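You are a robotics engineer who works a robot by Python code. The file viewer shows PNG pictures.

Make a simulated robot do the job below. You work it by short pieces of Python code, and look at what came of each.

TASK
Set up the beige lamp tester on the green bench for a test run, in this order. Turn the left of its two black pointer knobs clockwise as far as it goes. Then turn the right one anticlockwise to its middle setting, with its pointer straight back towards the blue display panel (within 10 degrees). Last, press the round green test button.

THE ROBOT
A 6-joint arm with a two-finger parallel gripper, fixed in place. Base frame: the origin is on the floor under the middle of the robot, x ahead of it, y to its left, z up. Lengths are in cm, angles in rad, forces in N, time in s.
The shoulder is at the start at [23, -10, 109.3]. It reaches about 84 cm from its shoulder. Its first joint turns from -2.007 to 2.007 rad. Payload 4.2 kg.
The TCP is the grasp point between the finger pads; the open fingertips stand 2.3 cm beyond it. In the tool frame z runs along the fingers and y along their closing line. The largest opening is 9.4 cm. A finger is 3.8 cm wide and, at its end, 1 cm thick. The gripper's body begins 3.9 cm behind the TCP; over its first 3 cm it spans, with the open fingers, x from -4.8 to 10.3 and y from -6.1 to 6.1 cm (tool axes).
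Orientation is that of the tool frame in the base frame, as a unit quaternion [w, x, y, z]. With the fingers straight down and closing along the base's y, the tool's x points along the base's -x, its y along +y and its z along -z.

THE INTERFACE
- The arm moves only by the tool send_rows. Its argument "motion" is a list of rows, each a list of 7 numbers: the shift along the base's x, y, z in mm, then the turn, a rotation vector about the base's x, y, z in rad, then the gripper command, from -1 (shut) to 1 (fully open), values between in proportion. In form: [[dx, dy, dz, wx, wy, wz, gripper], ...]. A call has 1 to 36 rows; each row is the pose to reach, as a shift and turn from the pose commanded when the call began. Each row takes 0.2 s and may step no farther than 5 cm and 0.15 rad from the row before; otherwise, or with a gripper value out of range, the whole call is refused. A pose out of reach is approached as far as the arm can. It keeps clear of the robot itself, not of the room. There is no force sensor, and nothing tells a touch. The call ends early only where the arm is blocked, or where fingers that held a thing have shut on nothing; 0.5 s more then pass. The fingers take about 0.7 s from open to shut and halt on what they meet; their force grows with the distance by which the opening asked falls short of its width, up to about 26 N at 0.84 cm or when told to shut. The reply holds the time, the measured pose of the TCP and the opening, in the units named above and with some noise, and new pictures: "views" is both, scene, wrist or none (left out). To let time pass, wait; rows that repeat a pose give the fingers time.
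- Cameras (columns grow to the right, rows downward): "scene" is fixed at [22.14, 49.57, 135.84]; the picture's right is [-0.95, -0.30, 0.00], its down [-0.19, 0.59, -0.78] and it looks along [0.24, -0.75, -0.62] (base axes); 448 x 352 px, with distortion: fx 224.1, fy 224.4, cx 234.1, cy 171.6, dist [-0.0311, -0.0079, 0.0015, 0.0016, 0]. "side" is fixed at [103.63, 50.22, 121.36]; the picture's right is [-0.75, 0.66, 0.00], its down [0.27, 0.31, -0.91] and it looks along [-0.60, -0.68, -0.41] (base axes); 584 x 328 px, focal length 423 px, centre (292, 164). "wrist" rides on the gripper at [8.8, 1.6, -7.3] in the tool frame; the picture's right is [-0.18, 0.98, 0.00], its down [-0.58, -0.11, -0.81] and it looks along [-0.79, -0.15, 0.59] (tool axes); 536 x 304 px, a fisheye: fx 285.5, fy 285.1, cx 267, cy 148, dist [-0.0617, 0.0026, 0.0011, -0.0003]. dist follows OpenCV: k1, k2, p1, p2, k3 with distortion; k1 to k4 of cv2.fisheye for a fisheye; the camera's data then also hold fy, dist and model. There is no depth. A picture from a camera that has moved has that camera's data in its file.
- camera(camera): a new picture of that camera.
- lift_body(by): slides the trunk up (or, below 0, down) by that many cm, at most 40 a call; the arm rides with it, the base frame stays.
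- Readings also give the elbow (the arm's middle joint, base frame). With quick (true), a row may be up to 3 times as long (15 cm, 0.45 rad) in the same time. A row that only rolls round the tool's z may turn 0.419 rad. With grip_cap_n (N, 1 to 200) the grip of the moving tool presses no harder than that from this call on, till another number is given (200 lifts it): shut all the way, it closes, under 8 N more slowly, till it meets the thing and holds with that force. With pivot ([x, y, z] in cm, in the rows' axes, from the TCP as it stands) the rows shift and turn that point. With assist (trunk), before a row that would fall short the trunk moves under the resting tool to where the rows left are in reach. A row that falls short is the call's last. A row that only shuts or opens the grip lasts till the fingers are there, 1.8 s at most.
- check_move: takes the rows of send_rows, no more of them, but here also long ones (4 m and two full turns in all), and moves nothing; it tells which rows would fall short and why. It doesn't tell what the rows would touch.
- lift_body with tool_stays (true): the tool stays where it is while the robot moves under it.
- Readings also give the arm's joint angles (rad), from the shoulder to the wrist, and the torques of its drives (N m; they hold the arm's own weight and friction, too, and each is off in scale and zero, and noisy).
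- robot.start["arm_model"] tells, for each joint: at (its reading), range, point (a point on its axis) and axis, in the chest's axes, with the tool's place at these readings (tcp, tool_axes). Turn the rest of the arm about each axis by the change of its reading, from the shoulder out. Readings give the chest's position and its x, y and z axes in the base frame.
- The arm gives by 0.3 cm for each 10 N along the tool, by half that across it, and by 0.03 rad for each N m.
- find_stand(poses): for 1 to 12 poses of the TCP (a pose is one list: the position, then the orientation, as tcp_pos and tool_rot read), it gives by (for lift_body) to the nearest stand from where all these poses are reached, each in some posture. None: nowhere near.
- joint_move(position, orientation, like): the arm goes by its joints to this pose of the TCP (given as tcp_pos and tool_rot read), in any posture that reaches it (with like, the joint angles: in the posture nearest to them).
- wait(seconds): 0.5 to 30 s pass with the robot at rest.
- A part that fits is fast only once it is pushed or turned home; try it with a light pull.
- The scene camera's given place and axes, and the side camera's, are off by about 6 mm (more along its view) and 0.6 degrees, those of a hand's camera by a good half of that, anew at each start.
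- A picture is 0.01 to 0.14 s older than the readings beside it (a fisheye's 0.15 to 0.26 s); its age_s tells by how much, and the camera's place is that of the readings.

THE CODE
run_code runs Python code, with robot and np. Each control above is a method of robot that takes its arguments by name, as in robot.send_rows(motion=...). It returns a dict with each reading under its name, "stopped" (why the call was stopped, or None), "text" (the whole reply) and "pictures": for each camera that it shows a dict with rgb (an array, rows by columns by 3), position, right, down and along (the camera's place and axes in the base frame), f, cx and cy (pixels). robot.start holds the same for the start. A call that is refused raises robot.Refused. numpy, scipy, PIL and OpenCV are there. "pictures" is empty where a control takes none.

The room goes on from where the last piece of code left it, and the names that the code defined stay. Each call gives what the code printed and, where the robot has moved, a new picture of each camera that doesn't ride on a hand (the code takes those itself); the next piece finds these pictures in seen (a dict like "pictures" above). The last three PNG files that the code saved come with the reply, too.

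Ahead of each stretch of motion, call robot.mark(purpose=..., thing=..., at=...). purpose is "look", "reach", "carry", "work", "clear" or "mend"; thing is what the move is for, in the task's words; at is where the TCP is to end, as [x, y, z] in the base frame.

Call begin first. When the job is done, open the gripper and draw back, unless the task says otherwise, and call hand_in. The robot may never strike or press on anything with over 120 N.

Request:
begin()

```text
The code runs in /workdir/runs/start0.
time: 0.0
tcp_pos: [54.01, -26.76, 110.09]
tool_rot: [0.0, 0.0, 1.0, -0.001]
finger_gap: 9.38
joint angles: [0.496, 0.133, 0.0, 2.079, 0.0, 0.93, -0.496]
joint torques: [0.8, -11.97, -0.1, -5.52, 0.1, 0.25, 0.14]
elbow: [30.22, -13.96, 143.44]
trunk travel left (down, up): [-68.8, 30.2]
chest position: [22.93, 0.02, 109.27]
chest axes: [[1.0, 0.0, 0.0], [0.0, 1.0, 0.0001], [0.0, -0.0001, 1.0]]
at 0 s; pictures: scene, side
```

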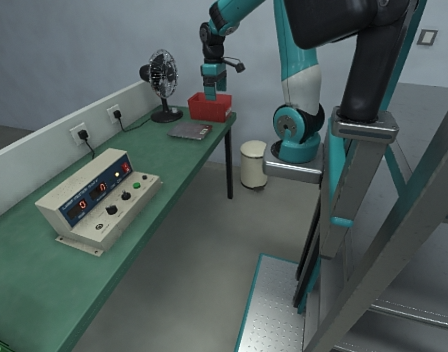

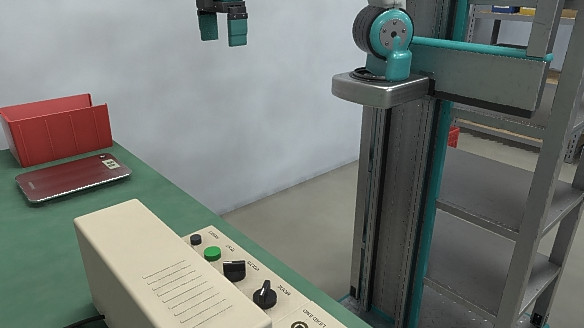

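```python
from PIL import Image
import cv2
s=robot.start
print({k:v for k,v in s.items() if k not in('pictures','text')})
for k,p in s['pictures'].items():
    print(k,{a:b for a,b in p.items() if a!='rgb'})
def crop(p,box,sc,name):
    im=Image.fromarray(p['rgb']).crop(box)
    im=im.resize((int(im.width*sc),int(im.height*sc)),Image.BICUBIC); im.save(name)
crop(s['pictures']['scene'],(20,130,180,270),6,'a.png')
crop(s['pictures']['side'],(160,208,360,328),5,'b.png')
w=robot.camera(camera='wrist')
print(w['text'])
p=w['pictures']['wrist'];print({a:b for a,b in p.items() if a!='rgb'})
crop(p,(0,0,536,304),2,'c.png')
```

```text
{'stopped': None, 'time': 0.0, 'tcp_pos': [54.01, -26.76, 110.09], 'tool_rot': [0.0, 0.0, 1.0, -0.001], 'finger_gap': 9.38, 'joint angles': [0.496, 0.133, 0.0, 2.079, 0.0, 0.93, -0.496], 'joint torques': [0.8, -11.97, -0.1, -5.52, 0.1, 0.25, 0.14], 'elbow': [30.22, -13.96, 143.44], 'trunk travel left (down, up)': [-68.8, 30.2], 'chest position': [22.93, 0.02, 109.27], 'chest axes': [[1.0, 0.0, 0.0], [0.0, 1.0, 0.0001], [0.0, -0.0001, 1.0]], 'arm_model': {'at': [0.49602, 0.13265, 0.0, 2.07939, 0.0, 0.92956, -0.49602], 'range': [[-1.95477, 1.95477], [-0.31416, 2.70526], [0.0, 0.0], [0.03491, 2.56563], [-1.46608, 1.46608], [-2.00713, 2.00713], [-3.00197, 3.00197]], 'point': [[0.0, -9.99, -9.99], [0.0, -9.99, 0.01], [1.22, -10.65, 10.41], [7.25, -13.91, 34.2], [25.67, -23.88, 23.12], [31.03, -26.78, 18.57], [31.03, -26.78, 11.57]], 'axis': [[0.0, -0.0001, -1.0], [0.4759, 0.8795, -0.0001], [0.0, 0.0, 0.0], [0.4759, 0.8795, -0.0001], [-0.5261, 0.2846, -0.8014], [0.4759, 0.8795, 0.0], [0.0001, -0.0001, -1.0]], 'slides': [False, False, False, False, False, False, False], 'tcp': [31.03, -26.78, 0.87], 'tool_axes': [[-1.0, 0.0, -0.0001], [0.0, 1.0, -0.0001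], [0.0001, -0.0001, -1.0]]}}
scene {'position': array([ 22.14,  49.57, 135.84]), 'right': array([-0.9525, -0.3045,  0.    ]), 'down': array([-0.1893,  0.5921, -0.7833]), 'along': array([ 0.2385, -0.7461, -0.6216]), 'f': 224.1, 'cx': 234.1, 'cy': 171.6, 'fy': 224.4, 'dist': array([-0.0311, -0.0079,  0.0015,  0.0016,  0.    ]), 'model': 'radial', 'age_s': 0.114}
wrist {'position': array([ 45.33, -25.19, 117.44]), 'right': array([1.855e-01, 9.826e-01, 3.000e-04]), 'down': array([ 0.5808, -0.1099,  0.8066]), 'along': array([ 0.7926, -0.1495, -0.5911]), 'f': 285.5, 'cx': 267.0, 'cy': 148.0, 'fy': 285.1, 'dist': array([-0.0617,  0.0026,  0.0011, -0.0003]), 'model': 'fisheye', 'age_s': 0.187}
side {'position': array([103.63,  50.22, 121.36]), 'right': array([-0.7513,  0.66  ,  0.    ]), 'down': array([ 0.2727,  0.3104, -0.9106]), 'along': array([-0.601 , -0.6841, -0.4132]), 'f': 423.0, 'cx': 292.0, 'cy': 164.0, 'age_s': 0.095}
taken
{'position': array([ 45.33, -25.19, 117.44]), 'right': array([1.855e-01, 9.826e-01, 3.000e-04]), 'down': array([ 0.5808, -0.1099,  0.8066]), 'along': array([ 0.7926, -0.1495, -0.5911]), 'f': 285.5, 'cx': 267.0, 'cy': 148.0, 'fy': 285.1, 'dist': array([-0.0617,  0.0026,  0.0011, -0.0003]), 'model': 'fisheye', 'age_s': 0.187}
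at 0 s; pictures: a.png, b.png, c.png
```

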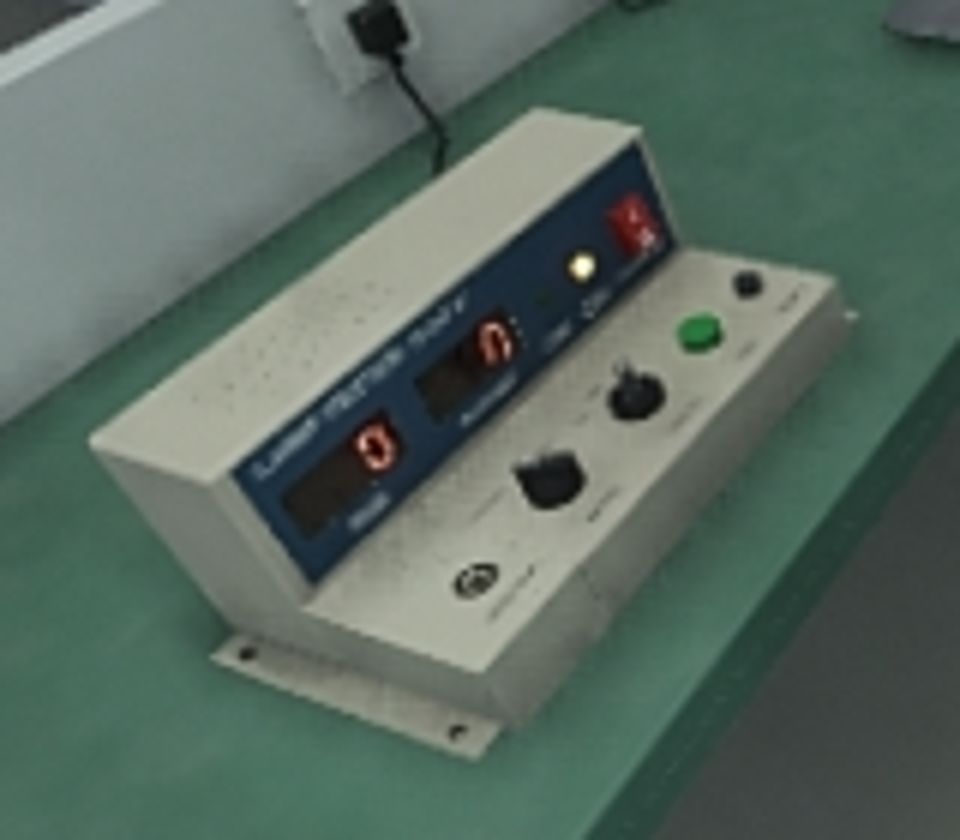

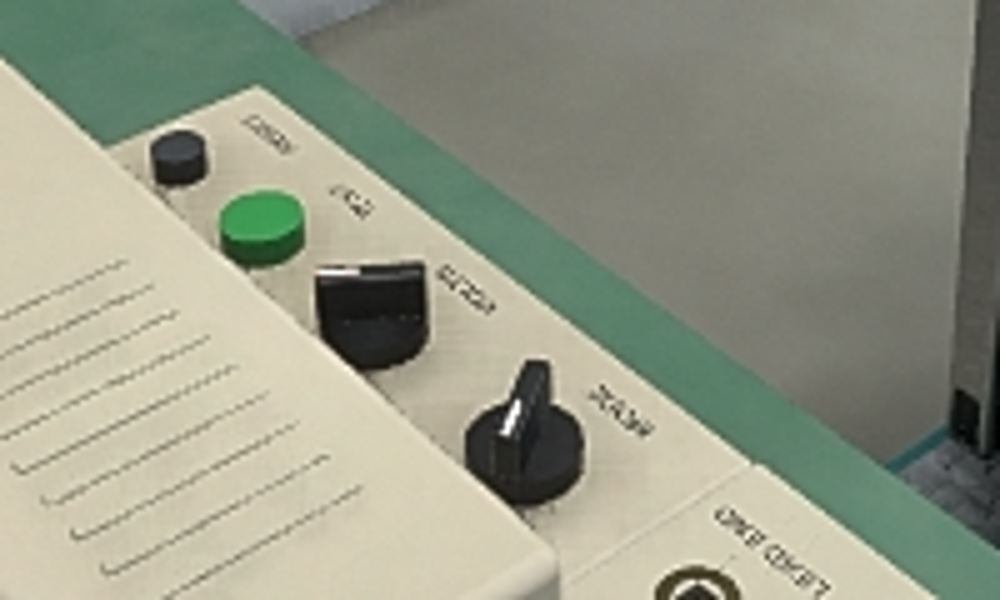

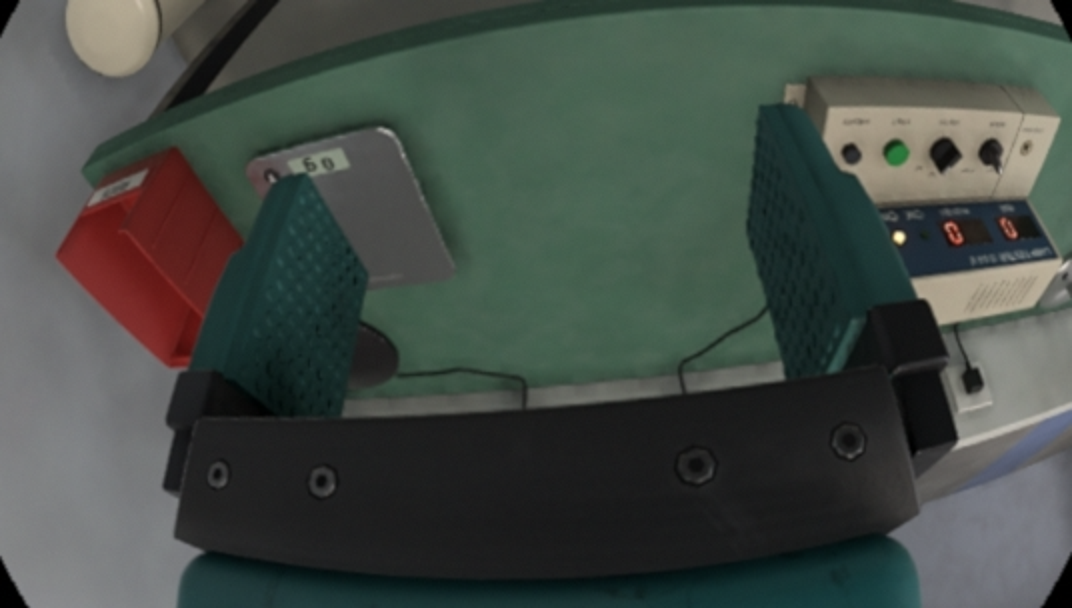

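```python
from scipy.spatial.transform import Rotation as Rot
from scipy.optimize import least_squares
np.set_printoptions(precision=3,suppress=True)
def KK(p): return np.array([[p['f'],0,p['cx']],[0,p.get('fy',p['f']),p['cy']],[0,0,1.]])
def RR(p): return np.array([p['right'],p['down'],p['along']],float)
def ray(p,uv):
    uv=np.array(uv,float).reshape(1,1,2)
    m=p.get('model')
    if m=='fisheye': n=cv2.fisheye.undistortPoints(uv,KK(p),np.array(p['dist'],float))
    else: n=cv2.undistortPoints(uv,KK(p),np.array(p.get('dist',np.zeros(5)),float))
    d=RR(p).T@np.array([*n.ravel(),1]); return np.array(p['position'],float),d/np.linalg.norm(d)
def proj(p,X):
    X=np.atleast_2d(X).astype(float); c=(X-p['position'])@RR(p).T
    if p.get('model')=='fisheye': o,_=cv2.fisheye.projectPoints(c.reshape(-1,1,3),np.zeros(3),np.zeros(3),KK(p),np.array(p['dist'],float))
    else: o,_=cv2.projectPoints(c,np.zeros(3),np.zeros(3),KK(p),np.array(p.get('dist',np.zeros(5)),float))
    return o.reshape(-1,2)
def tri(obs):
    A=np.zeros((3,3));b=np.zeros(3)
    for p,uv in obs:
        o,d=ray(p,uv);M=np.eye(3)-np.outer(d,d);A+=M;b+=M@o
    X=np.linalg.solve(A,b)
    return X,[ (proj(p,X)[0]-uv).round(1) for p,uv in obs]
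def onplane(p,uv,P0,n):
    o,d=ray(p,uv);return o+d*((P0-o)@n)/(d@n)
SC=s['pictures']['scene'];SD=s['pictures']['side'];W0=p
a=lambda x,y:(20+(x+.5)/6-.5,130+(y+.5)/6-.5)
b=lambda x,y:(160+(x+.5)/5-.5,208+(y+.5)/5-.5)
c=lambda x,y:((x+.5)/2-.5,(y+.5)/2-.5)
pts={'green':(a(700,328),b(261,214),c(897,153)),'reset':(a(748,281),b(178,145),c(851,154)),
'kR':(a(636,397),b(375,328),c(945,154)),'kL':(a(553,481),b(525,445),c(991,153)),'sock':(a(476,580),b(697,595),c(1027,148)),'cornerFR':(a(836,277),b(258,86),c(829,107))}
for k,(u,v,w_) in pts.items():
    print(k,tri([(SC,u),(SD,v)]),tri([(SC,u),(SD,v),(W0,w_)]))
print('topFR',tri([(SC,a(640,129)),(SD,(136,199))]))
print('topBR',tri([(SC,a(535,109)),(SD,(74,219))]))
print('topFL',tri([(SC,a(215,484)),(SD,(271,319))]))
crop(W0,(390,25,536,175),6,'c.png')
```

```text
green (array([76.466,  0.621, 80.593]), [array([ 0.2, -1.9]), array([2.5, 3.9])]) (array([76.526,  1.744, 81.732]), [array([-2.7, -2.4]), array([5.5, 1.3]), array([-3.3, -3.4])])
reset (array([76.517, -4.441, 80.538]), [array([ 0.1, -2.1]), array([2.6, 4.2])]) (array([76.593, -3.303, 81.598]), [array([-2.5, -2.5]), array([5.2, 2. ]), array([-3.2, -3.4])])
kR (array([76.525,  6.87 , 80.117]), [array([ 0.2, -1.5]), array([2., 3.])]) (array([76.671,  7.996, 81.485]), [array([-3.4, -2.3]), array([ 5.1, -0.3]), array([-3.4, -4.6])])
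kL (array([76.369, 13.985, 80.331]), [array([ 0.4, -1.7]), array([2.4, 3.3])]) (array([76.533, 14.847, 81.57 ]), [array([-3.1, -2.5]), array([5.2, 0.1]), array([-2.8, -4.1])])
sock (array([75.966, 20.566, 79.669]), [array([ 0.5, -1.6]), array([2.5, 3.2])]) (array([76.151, 21.35 , 81.007]), [array([-3.4, -2.6]), array([ 5.7, -0.5]), array([-2.8, -4.2])])
cornerFR (array([71.861, -7.282, 79.647]), [array([ 0.1, -1.8]), array([2.1, 3.3])]) (array([71.986, -6.042, 80.72 ]), [array([-2.5, -2. ]), array([4.7, 1.3]), array([-3.7, -3.3])])
topFR (array([84.187, -7.049, 89.351]), [array([-0.1, -2.3]), array([2.9, 5.1])])
topBR (array([92.956, -7.225, 89.236]), [array([-0.2, -2.5]), array([3.6, 6. ])])
topFL (array([83.626, 24.754, 88.932]), [array([ 0.6, -2. ]), array([3.4, 4.6])])
at 0 s; pictures: c.png
```

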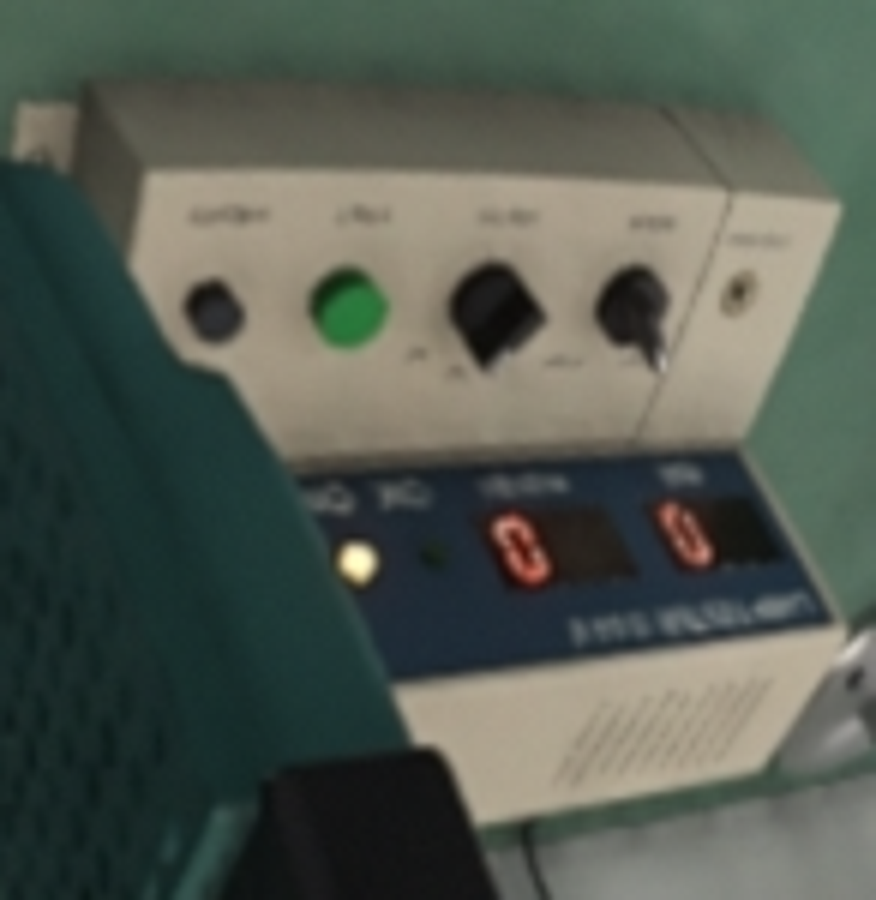

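```python
def avgpic(cam,n=6):
    ps=[robot.camera(camera=cam)['pictures'][cam] for _ in range(n)]
    q=dict(ps[-1]); q['rgb']=np.mean([x['rgb'].astype(float) for x in ps],0).round().astype(np.uint8)
    for k in('position','right','down','along'): q[k]=np.mean([x[k] for x in ps],0)
    return q
SC0=avgpic('scene');SD0=avgpic('side');W0=avgpic('wrist')
crop(SC0,(180,10,260,110),9,'a.png')
crop(SD0,(170,0,280,60),9,'b.png')
crop(SD0,(200,240,290,320),11,'c.png')
up=np.array([0,0,1.])
for nm,t,h in(('L',b(538,362),b(505,436)),('R',b(424,267),b(318,273))):
    T=onplane(SD,t,np.array([0,0,82.5]),up);H=onplane(SD,h,np.array([0,0,82.5]),up)
    print(nm,T,H,np.linalg.norm(H-T),np.degrees(np.arctan2(*(H-T)[[1,0]])))
```

```text
L [75.365 12.84  82.5  ] [77.851 14.585 82.5  ] 3.037197748261984 35.081544796105135
R [75.271  7.288 82.5  ] [77.78   5.462 82.5  ] 3.1021746975140116 -36.05084157967752
at 0 s; pictures: a.png, b.png, c.png
```

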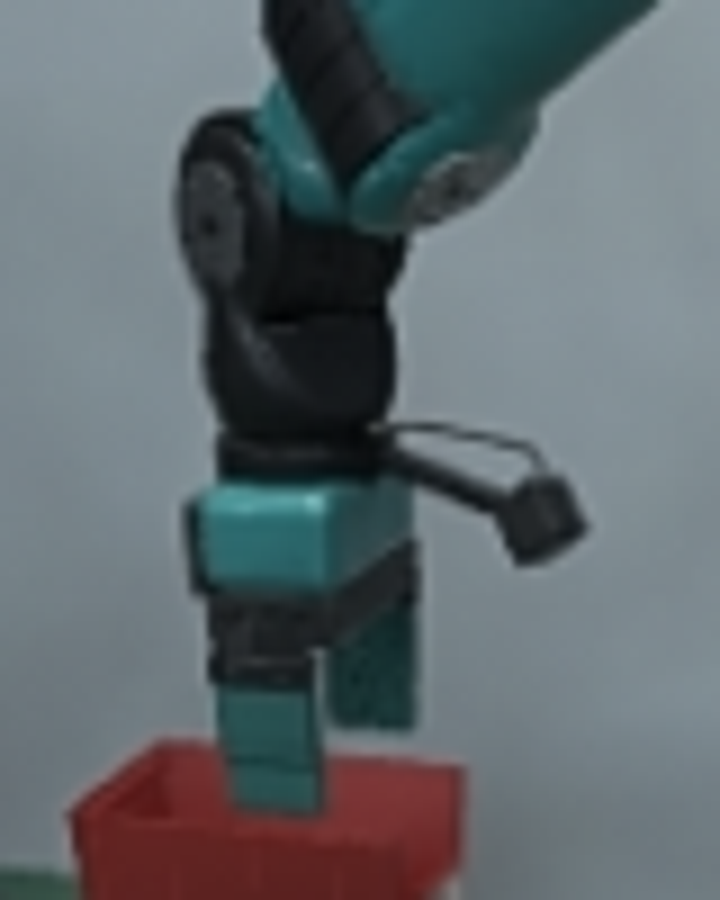

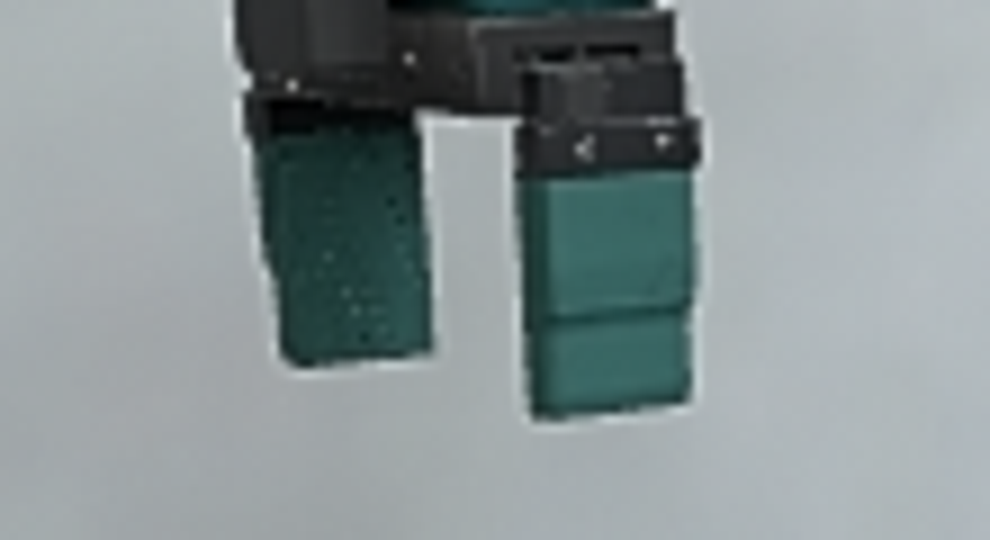

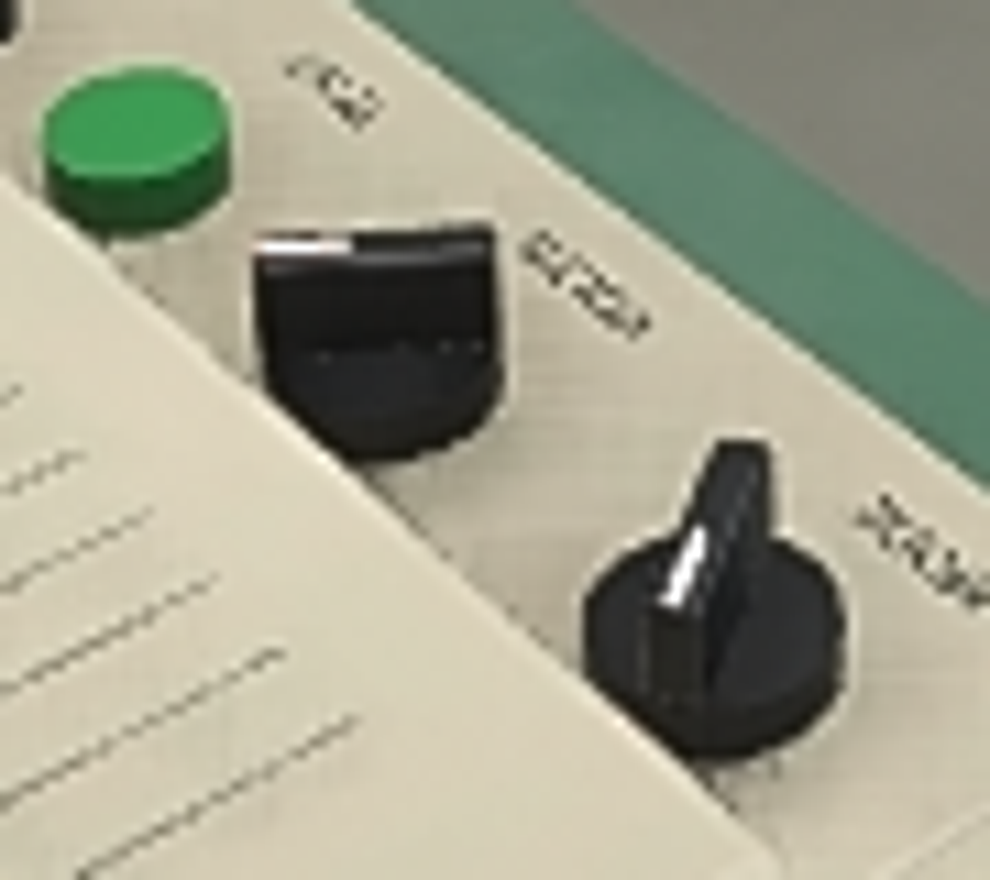

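```python
cmd={'p':np.array([54.0,-26.77,110.1]),'yaw':0.0,'gap':9.4}
def G(gap): return float(np.clip(gap/4.7-1,-1,1))
def yawof(r):
    q=r['tool_rot'];M=Rot.from_quat([q[1],q[2],q[3],q[0]]).as_matrix()
    return np.degrees(np.arctan2(-M[1,0],-M[0,0])),M[:,2]
def show(r):
    print('t',r['time'],'stopped',r['stopped'],'tcp',r['tcp_pos'],'yaw',yawof(r),'gap',r['finger_gap'],'\n q',r['joint angles'],'\n tau',r['joint torques'])
def mkrows(p,yaw,gap,n,ctrl=None,ease=True):
    p=np.array(p,float);p0=cmd['p'];rows=[]
    for i in range(1,n+1):
        t=i/n; u=(1-np.cos(np.pi*t))/2 if ease else t
        P=p0+(p-p0)*u if ctrl is None else (1-u)**2*p0+2*u*(1-u)*np.array(ctrl)+u*u*p
        rows.append([*map(float,(P-p0)*10),0,0,float(np.radians(yaw-cmd['yaw'])*u),G(cmd['gap']+(gap-cmd['gap'])*u)])
    return rows
def go(p,yaw,gap,n,ctrl=None,ease=True,**kw):
    rows=mkrows(p,yaw,gap,n,ctrl,ease)
    r=robot.send_rows(motion=rows,**kw)
    cmd.update(p=np.array(p,float),yaw=yaw,gap=gap);show(r);return r
tgt=[76.2,14.2,91.5]
ck=robot.check_move(motion=mkrows(tgt,35,4.0,16,ctrl=[73,9,104]));print(ck['text'])
print(robot.check_move(motion=mkrows([76.5,14.5,83.5],35,4.0,1)+mkrows([76.5,14.5,83.5],-90,4.0,1))['text'])
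```

```text
every row is in reach
every row is in reach
at 0 s; pictures: scene, side
```

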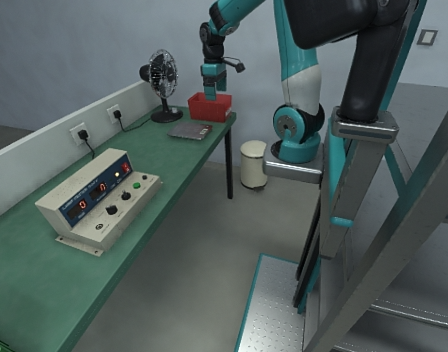

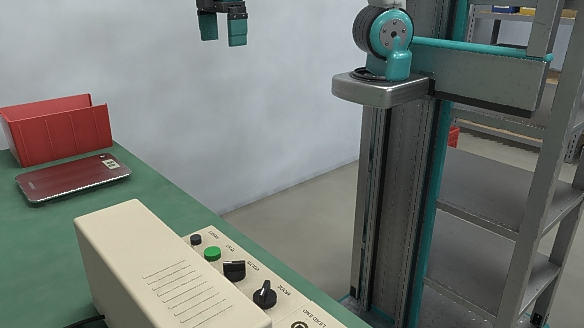

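```python
rows=np.array(mkrows(tgt,35,4.0,20,ctrl=[73,9,104]));print(np.linalg.norm(np.diff(rows[:,:3],axis=0),axis=1).max())
robot.mark(purpose='reach',thing='left black pointer knob',at=tgt)
r1=go(tgt,35,4.0,20,ctrl=[73,9,104])
W1=avgpic('wrist');SC1=avgpic('scene');SD1=avgpic('side')
crop(W1,(0,0,536,304),2.5,'a.png')
crop(SD1,(170,150,370,328),5,'b.png')
crop(SC1,(20,110,180,270),6,'c.png')
```

```text
44.848666785453496
t 4.3 stopped None tcp [76.4, 14.31, 91.62] yaw (np.float64(34.91298511377663), array([ 0.001, -0.004, -1.   ])) gap 4.12 
 q [-0.429, 1.007, 0.0, 1.203, 0.007, 0.934, -0.187] 
 tau [0.88, -24.71, -0.03, -5.67, -0.05, 0.37, 0.09]
at 4 s; pictures: scene, side, a.png, b.png, c.png
```

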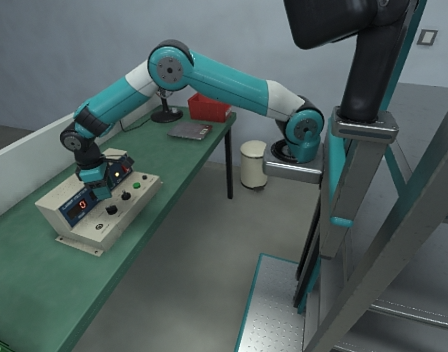

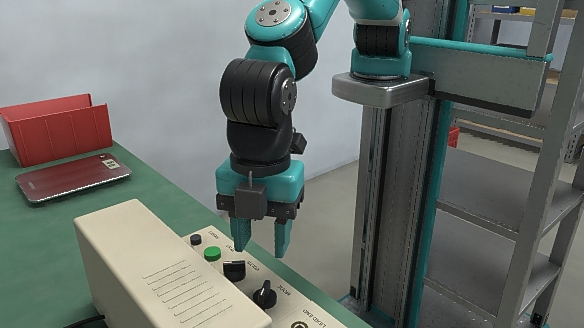

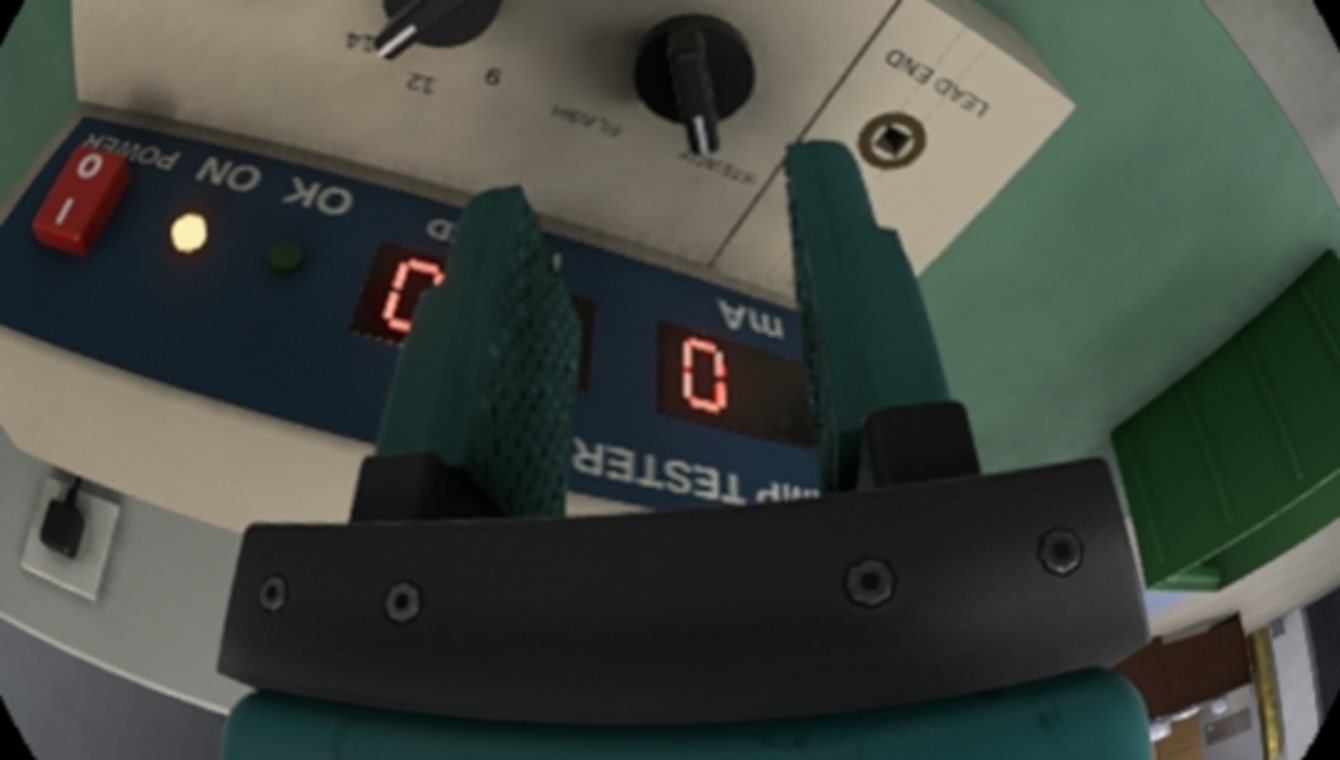

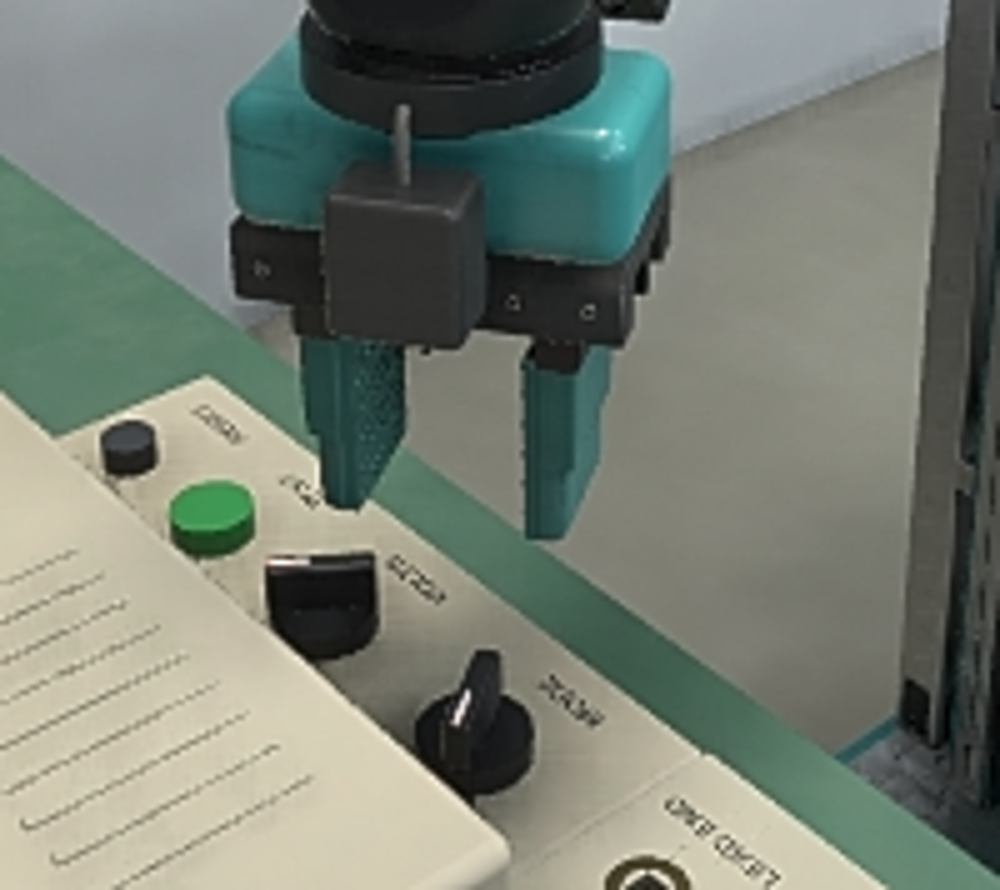

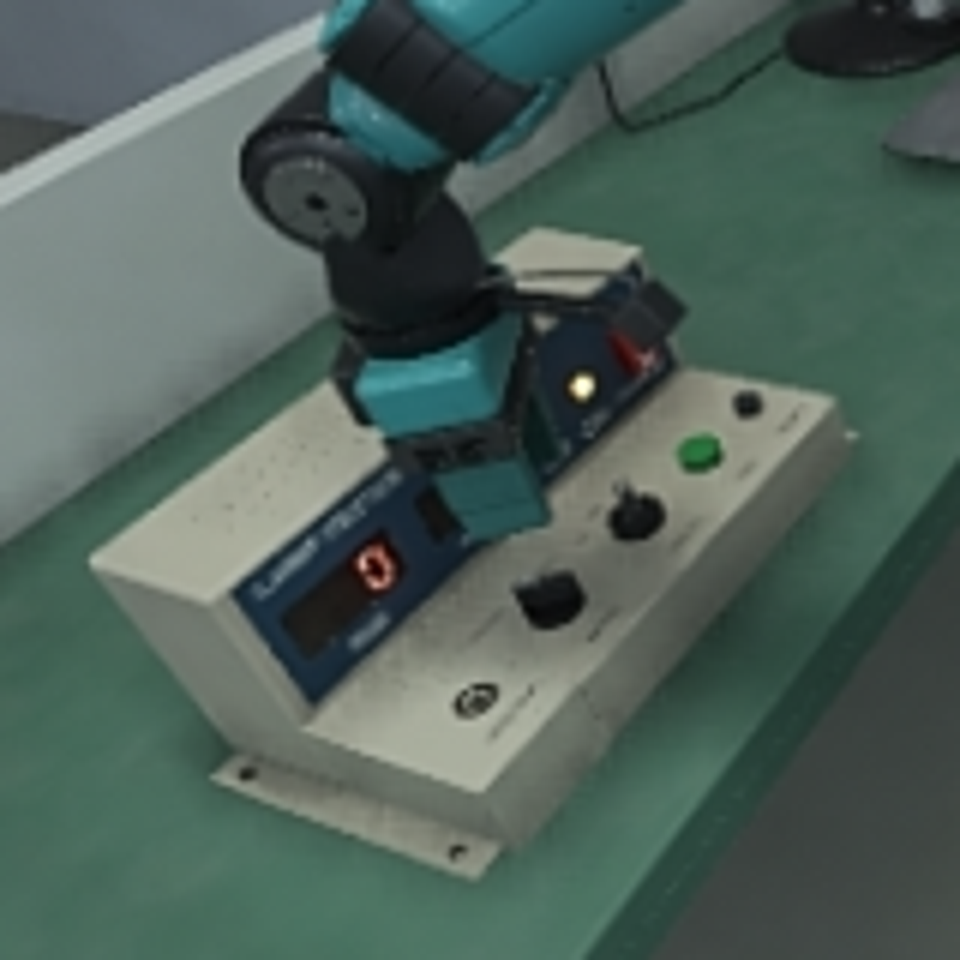

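```python
def mk(x0,y0,sc): return lambda x,y:np.array((x0+(x+.5)/sc-.5,y0+(y+.5)/sc-.5))
a=mk(20,130,6);b=mk(160,208,5);c0=mk(390,25,6);w1=mk(0,0,2.5);b1=mk(170,150,5);a1=mk(20,110,6);bz=mk(200,240,11);ag=mk(180,10,9);bg=mk(170,0,9);cw=mk(0,0,2)
def toolpose(r):
    q=r['tool_rot'];return np.array(r['tcp_pos']),Rot.from_quat([q[1],q[2],q[3],q[0]]).as_matrix()
pics={'SC':(SC0,'scene'),'SD':(SD0,'side'),'W0':(W0,'wrist'),'W1':(W1,'wrist')}
feat={
'green':{'SC':a(700,328),'SD':bz(137,122),'W0':c0(353,313)},
'reset':{'SC':a(748,280),'SD':b(178,145),'W0':c0(217,317)},
'sock':{'SC':a(476,580),'SD':b(698,596),'W0':c0(740,291),'W1':w1(892,140)},
'FR':{'SC':a(836,277),'SD':b(258,85),'W0':c0(146,171)},
'FL':{'SC':a(482,673),'W0':c0(842,205),'W1':w1(1075,105)},
'seamF':{'SD':b(755,461),'W0':c0(731,189)},
'seamB':{'W0':c0(637,440),'W1':w1(709,265)},
'ON':{'SC':a(582,266),'W0':c0(357,563),'W1':w1(189,232)},
'OK':{'SC':a(544,300),'W0':c0(433,553),'W1':w1(285,257)},
'zeroL':{'SC':a(374,447),'W0':c0(685,534),'W1':w1(704,375)},
'tipL':{'SD':bz(672,604),'W0':c0(662,371),'W1':w1(704,152)},
'tipR':{'SD':bz(255,248),'W0':c0(492,368),'W1':w1(383,53)},
'inL':{'SD':bz(699,529),'W1':w1(699,118)},
'inR':{'SD':bz(353,245),'W1':w1(412,32)},
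'topFR':{'SC':a(640,129),'SD':np.array((136,199.))},
'topFL':{'SC':a(215,484),'SD':b1(507,850),'W0':c0(845,622)},
}
T0=toolpose(s);T1=toolpose(r1)
def tp(T,v): return T[0]+T[1]@np.array(v,float)
# where do fingertip corners project?
for nm,pic,T,g,f,(x0,y0,sc) in(('SD1',SD1,T1,4.12,b1,(170,150,5)),('SC1',SC1,T1,4.12,a1,(20,110,6)),('W1',W1,T1,4.12,w1,(0,0,2.5)),('SD0',SD0,T0,9.38,bg,(170,0,9)),('SC0',SC0,T0,9.38,ag,(180,10,9)),('W0',W0,T0,9.38,cw,(0,0,2))):
    print(nm)
    for x in(-1.9,1.9):
        print('  ',x,[(round(y,1),((proj(pic,tp(T,[x,y,2.3]))[0]-[x0,y0]+.5)*sc-.5).round().tolist()) for y in(-g/2-1,-g/2,g/2,g/2+1)])
```

```text
SD1
   -1.9 [(-3.1, [346.0, 512.0]), (-2.1, [384.0, 518.0]), (2.1, [543.0, 542.0]), (3.1, [582.0, 548.0])]
   1.9 [(-3.1, [396.0, 428.0]), (-2.1, [432.0, 434.0]), (2.1, [582.0, 455.0]), (3.1, [619.0, 461.0])]
SC1
   -1.9 [(-3.1, [462.0, 445.0]), (-2.1, [459.0, 457.0]), (2.1, [446.0, 510.0]), (3.1, [442.0, 524.0])]
   1.9 [(-3.1, [538.0, 431.0]), (-2.1, [536.0, 443.0]), (2.1, [526.0, 495.0]), (3.1, [523.0, 508.0])]
W1
   -1.9 [(-3.1, [540.0, 324.0]), (-2.1, [586.0, 318.0]), (2.1, [787.0, 294.0]), (3.1, [837.0, 289.0])]
   1.9 [(-3.1, [474.0, 187.0]), (-2.1, [527.0, 177.0]), (2.1, [772.0, 139.0]), (3.1, [832.0, 133.0])]
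SD0
   -1.9 [(-5.7, [318.0, 377.0]), (-4.7, [340.0, 381.0]), (4.7, [563.0, 430.0]), (5.7, [589.0, 436.0])]
   1.9 [(-5.7, [454.0, 361.0]), (-4.7, [476.0, 366.0]), (4.7, [703.0, 412.0]), (5.7, [730.0, 418.0])]
SC0
   -1.9 [(-5.7, [325.0, 695.0]), (-4.7, [317.0, 702.0]), (4.7, [228.0, 776.0]), (5.7, [218.0, 785.0])]
   1.9 [(-5.7, [408.0, 703.0]), (-4.7, [400.0, 711.0]), (4.7, [318.0, 786.0]), (5.7, [309.0, 795.0])]
W0
   -1.9 [(-5.7, [348.0, 267.0]), (-4.7, [380.0, 262.0]), (4.7, [733.0, 218.0]), (5.7, [769.0, 214.0])]
   1.9 [(-5.7, [285.0, 168.0]), (-4.7, [320.0, 159.0]), (4.7, [742.0, 95.0]), (5.7, [785.0, 93.0])]
at 4 s; pictures: none, as the robot has not moved
```

```python
known=[] # (pic,cam,X,uv,sigma)
g=4.12
known+=[(SD1,'side',tp(T1,[-1.9,-g/2-.5,2.3]),b1(343,507),.7),(SD1,'side',tp(T1,[-1.9,g/2+.5,2.3]),b1(544,539),.7),(SD1,'side',tp(T1,[1.9,-g/2,2.3]),b1(405,432),1.2)]
known+=[(SC1,'scene',tp(T1,[-1.9,g/2+1,2.3]),a1(472,541),.7),(SC1,'scene',tp(T1,[1.9,g/2+1,2.3]),a1(549,526),.7)]
known+=[(W1,'wrist',tp(T1,[1.9,-g/2,2.3]),w1(521,186),2),(W1,'wrist',tp(T1,[1.9,g/2,2.3]),w1(786,145),2),(W1,'wrist',tp(T1,[-1.9,-g/2,2.3]),w1(580,320),2)]
g=9.38
known+=[(SD0,'side',tp(T0,[-1.9,g/2+.5,2.3]),bg(541,421),.7),(SD0,'side',tp(T0,[1.9,g/2+1,2.3]),bg(694,403),.7),(SD0,'side',tp(T0,[-1.9,-g/2-.5,2.3]),bg(292,366),.7),(SD0,'side',tp(T0,[1.9,-g/2,2.3]),bg(435,355),.7)]
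known+=[(SC0,'scene',tp(T0,[-1.9,g/2+1,2.3]),ag(232,808),.7),(SC0,'scene',tp(T0,[1.9,g/2+1,2.3]),ag(320,817),.7),(SC0,'scene',tp(T0,[1.9,-g/2,2.3]),ag(412,733),.7)]
known+=[(W0,'wrist',tp(T0,[1.9,-g/2,2.3]),cw(305,173),3),(W0,'wrist',tp(T0,[1.9,g/2,2.3]),cw(760,106),3),(W0,'wrist',tp(T0,[-1.9,-g/2,2.3]),cw(368,273),3),(W0,'wrist',tp(T0,[-1.9,g/2,2.3]),cw(746,222),3)]
cams=['scene','side','wrist']
def corr(p,d):
    q=dict(p);R=RR(p);q['position']=p['position']+R.T@d[:3]
    R2=Rot.from_rotvec(d[3:]).as_matrix()@R
    q['right'],q['down'],q['along']=R2;return q
def BA(feat,known,verbose=True):
    names=list(feat);X0=[tri([(pics[k][0],uv) for k,uv in feat[n].items()])[0] for n in names]
    def res(x):
        D={c_:x[6*i:6*i+6] for i,c_ in enumerate(cams)};out=[]
        for c_ in cams:
            k=.55 if c_=='wrist' else 1
            out+=list(D[c_]/(k*np.array([.45,.45,.9,.008,.008,.008])))
        cp={k:corr(p_,D[c_]) for k,(p_,c_) in pics.items()}
        for i,n in enumerate(names):
            X=x[18+3*i:21+3*i]
            for k,uv in feat[n].items(): out+=list((proj(cp[k],X)[0]-uv)/(.8 if k[0]=='W' else .5))
        for p_,c_,X,uv,sg in known: out+=list((proj(corr(p_,D[c_]),X)[0]-uv)/sg)
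        return np.array(out)
    so=least_squares(res,np.r_[np.zeros(18),np.ravel(X0)],loss='soft_l1',x_scale='jac')
    D={c_:so.x[6*i:6*i+6] for i,c_ in enumerate(cams)};P={n:so.x[18+3*i:21+3*i] for i,n in enumerate(names)}
    if verbose:
        print(D);[print(n,v) for n,v in P.items()];print(res(so.x).round(1))
    return D,P
D,P=BA(feat,known)
D2,P2=BA(feat,[k for k in known if k[1]!='wrist'])
```

```text
{'scene': array([ 0.009, -0.206, -0.759, -0.004,  0.01 , -0.012]), 'side': array([ 0.134,  0.129,  0.028,  0.001, -0.008,  0.002]), 'wrist': array([-0.06 , -0.235,  0.479, -0.003,  0.001,  0.005])}
green [76.764  1.962 81.924]
reset [76.776 -3.103 81.91 ]
sock [76.485 21.564 81.029]
FR [72.121 -5.908 80.903]
FL [72.012 25.999 80.988]
seamF [71.992 18.964 80.876]
seamB [83.784 19.035 81.072]
ON [84.01   2.612 85.639]
OK [83.995  5.927 85.59 ]
zeroL [83.827 18.734 85.787]
tipL [78.089 15.941 83.367]
tipR [78.102  7.343 83.48 ]
inL [77.12  15.298 83.501]
inR [77.23   8.008 83.559]
topFR [84.255 -5.73  90.547]
topFL [84.153 25.707 90.293]
[ 0.  -0.5 -0.8 -0.5  1.3 -1.5  0.3  0.3  0.   0.1 -1.   0.2 -0.2 -0.9
  1.  -0.6  0.2  1.2 -0.1 -0.   0.  -0.  -0.1 -0.   0.  -0.5  0.1  0.2
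  0.  -0.   0.3  0.1 -0.2  0.  -0.1  0.2  0.2  0.   0.2  0.1 -0.1  0.
  0.1  0.1  0.1 -0.1 -0.  -0.4 -0.   0.2 -0.   0.   0.1 -0.   0.2 -0.7
 -0.1  0.2 -0.9  0.3  0.1 -0.5 -0.3 -0.  -0.7  0.3  0.2 -0.1 -0.3 -0.1
  0.1  0.4  0.5 -0.3 -0.2  0.2 -0.  -0.   0.1 -0.3 -0.   0.1  1.4  0.6
 -0.2  1.5 -0.5  0.   0.7  0.1 -0.4  0.2 -1.  -0.4  0.6 -0.2 -0.  -0.2
  0.   0.1 -0.  -0.4  0.2  0.1 -0.6  0.1 -0.4  0.1 -1.5 -0.3  0.6 -0.9
 -0.3 -0.   0.2 -0.4  1.1 -0.5 -0.7  0.2  1.4  2.  -0.3 -0.1 -0.1  0.4
 -0.1 -0.1  0.8 -0.3  0.2  0.2  0.5  0.2  0.  -0.1  1.8 -1.4 -0.8 -0.9
  1.6 -0.5 -0.5  0.9]
{'scene': array([-0.025, -0.141, -0.705, -0.005,  0.01 , -0.013]), 'side': array([ 0.17 ,  0.146,  0.15 ,  0.001, -0.007, -0.001]), 'wrist': array([-0.135, -0.186,  0.343, -0.003,  0.003,  0.005])}
green [76.785  1.883 81.945]
reset [76.791 -3.189 81.931]
sock [76.52  21.491 81.048]
FR [72.137 -5.996 80.917]
FL [72.02  25.937 81.035]
seamF [72.043 18.893 80.894]
seamB [83.821 18.924 81.119]
ON [83.997  2.458 85.723]
OK [84.01   5.775 85.656]
zeroL [83.886 18.639 85.829]
tipL [78.12  15.854 83.38 ]
tipR [78.124  7.2   83.485]
inL [77.149 15.208 83.506]
inR [77.258  7.862 83.546]
topFR [84.249 -5.79  90.585]
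topFL [84.174 25.651 90.32 ]
[-0.1 -0.3 -0.8 -0.6  1.2 -1.7  0.4  0.3  0.2  0.1 -0.9 -0.1 -0.5 -0.8
  0.7 -0.6  0.7  1.1 -0.1 -0.   0.  -0.  -0.  -0.   0.1 -0.5  0.   0.2
  0.1 -0.   0.3  0.1 -0.   0.  -0.1  0.1  0.1  0.1  0.3  0.1 -0.1  0.
  0.1  0.1  0.2 -0.1  0.1 -0.5 -0.   0.2  0.  -0.  -0.   0.   0.1 -0.6
 -0.1  0.2 -0.6 -0.1  0.  -0.4 -0.1 -0.  -0.5 -0.1  0.1 -0.  -0.1 -0.1
  0.   0.2  0.5 -0.3 -0.2  0.1 -0.2 -0.1 -0.  -0.4  0.2  0.   0.8  0.3
 -0.6  1.4 -0.2 -0.   0.5  0.1 -0.3  0.1 -1.7 -0.5  0.7 -0.3 -0.  -0.2
  0.   0.1 -0.1 -0.3  0.1  0.  -0.4 -0.1  0.1  0.5 -0.8 -0.1  0.9 -0.8
 -0.4  0.3  0.2 -0.1 -0.3 -0.1 -0.   0.3 -0.1  0.   0.8 -0.3  0.1  0.3
  0.4  0.3 -0.1 -0. ]
at 4 s; pictures: none, as the robot has not moved
```

```python
from PIL import ImageDraw
def knobmodel(cx,cy,ang,zd=81.8,zt=83.5,r=1.6,L0=-1.55,L1=1.55,hw=.35):
    th=np.linspace(0,2*np.pi,50);Ls=[]
    for z in(81.0,zd): Ls.append(np.c_[cx+r*np.cos(th),cy+r*np.sin(th),np.full(50,z)])
    u=np.array([np.cos(np.radians(ang)),np.sin(np.radians(ang)),0]);v=np.array([-u[1],u[0],0]);C=np.array([cx,cy,zt])
    Ls.append(np.array([C+L0*u+hw*v,C+L1*u+hw*v,C+L1*u-hw*v,C+L0*u-hw*v,C+L0*u+hw*v]))
    return Ls
def overlay(p,cam,box,sc,Ls,name):
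    q=corr(p,D[cam]);im=Image.fromarray((255*(p['rgb']/255.)**.65).astype(np.uint8)).crop(box);im=im.resize((int(im.width*sc),int(im.height*sc)),Image.BICUBIC);d=ImageDraw.Draw(im)
    for L in Ls:
        uv=(proj(q,L)-box[:2]+.5)*sc-.5;d.line([tuple(x) for x in uv],fill=(255,0,0),width=1)
    im.save(name)
Ls=knobmodel(76.8,15.05,35)+knobmodel(76.8,8.3,-36)
overlay(W1,'wrist',(135,0,315,80),7,Ls,'a.png');overlay(SD0,'side',(200,240,290,320),11,Ls,'b.png')
```

```text
at 4 s; pictures: a.png, b.png
```

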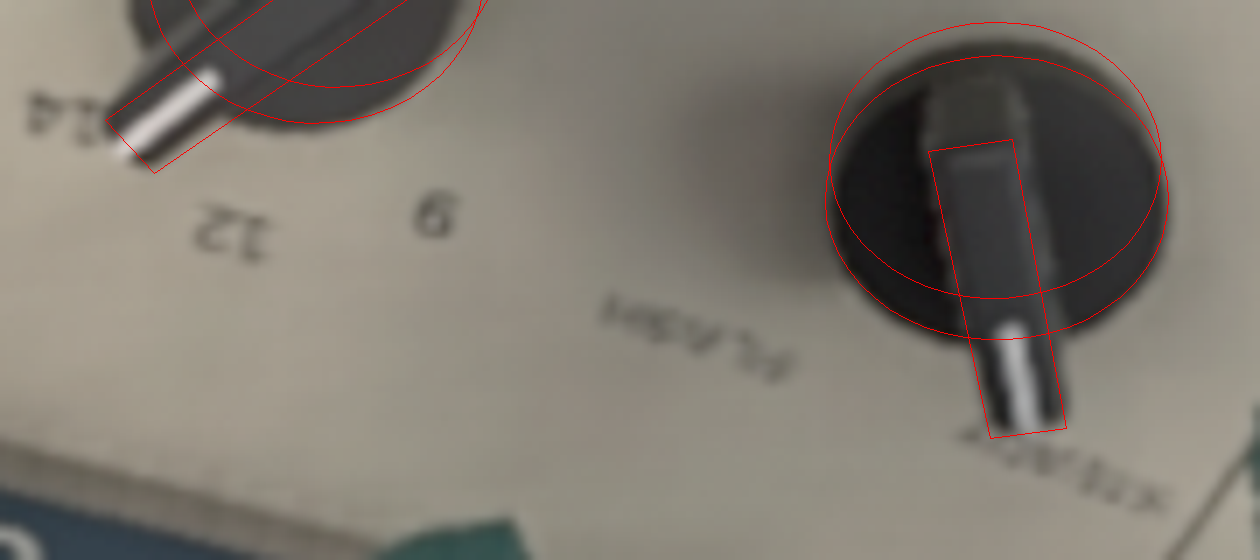

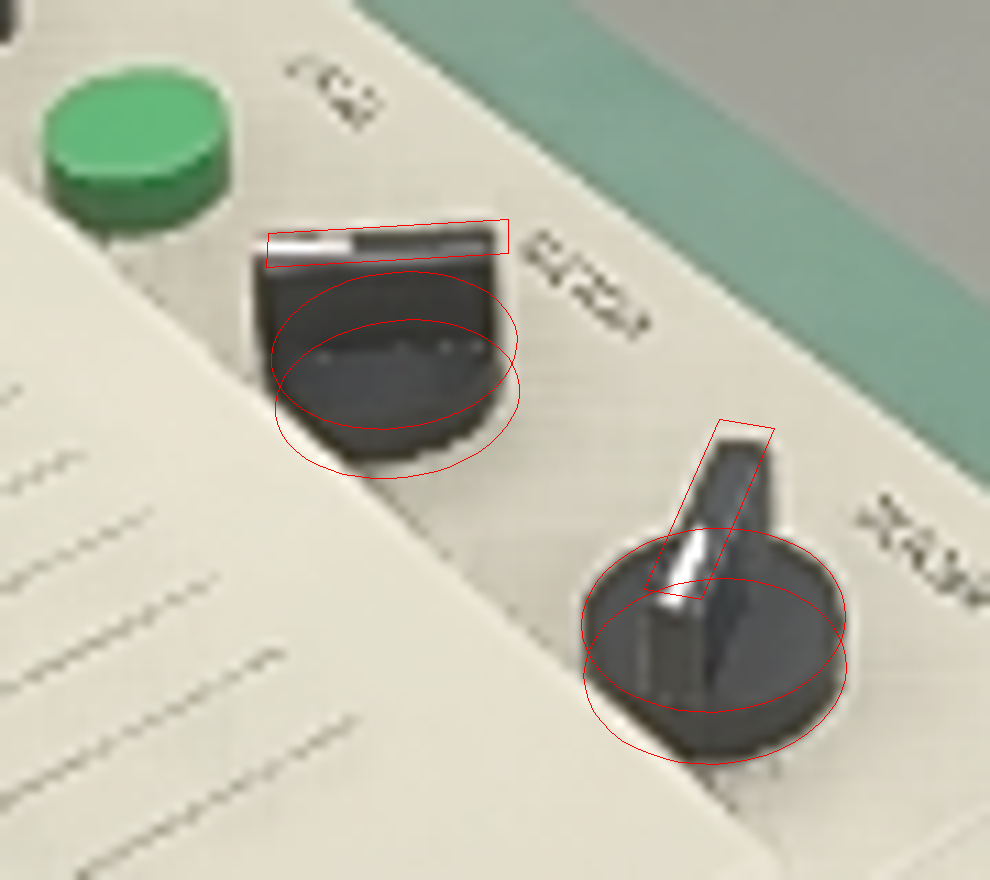

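```python
def meanpose(n=8):
    rs=[robot.camera(camera='wrist') for _ in range(n)]
    return rs
rs=meanpose(2);print(rs[0].keys())
print(W1['position'],W0['position'])
camT=T0[1].T@(W0['position']-T0[0]);print(camT, T1[1].T@(W1['position']-T1[0]))
robot.mark(purpose='reach',thing='left black pointer knob',at=[76.85,15.07,84.5])
r2=go([76.72,15.0,84.45],35,3.0,7,ctrl=[76.72,15.0,89])
W2=avgpic('wrist');SC2=avgpic('scene');SD2=avgpic('side')
Ls=knobmodel(76.87,15.08,35,r=1.55)+knobmodel(76.85,8.12,-35,r=1.55)
overlay(W2,'wrist',(100,0,436,230),3.5,Ls,'a.png')
crop(SD2,(190,190,340,328),6,'b.png')
crop(SC2,(50,130,160,240),8,'c.png')
```

```text
dict_keys(['stopped', 'text', 'taken', 'pictures'])
[68.35 10.7  98.79] [ 45.33 -25.19 117.44]
[ 8.68   1.555 -7.353] [ 8.676  1.62  -7.166]
t 6.1 stopped None tcp [76.69, 14.92, 84.76] yaw (np.float64(34.91298511377663), array([ 0.001, -0.004, -1.   ])) gap 3.09 
 q [-0.438, 1.155, 0.0, 1.131, 0.007, 0.857, -0.178] 
 tau [0.96, -21.15, -0.1, -3.29, -0.03, 0.41, 0.19]
at 6 s; pictures: scene, side, a.png, b.png, c.png
```

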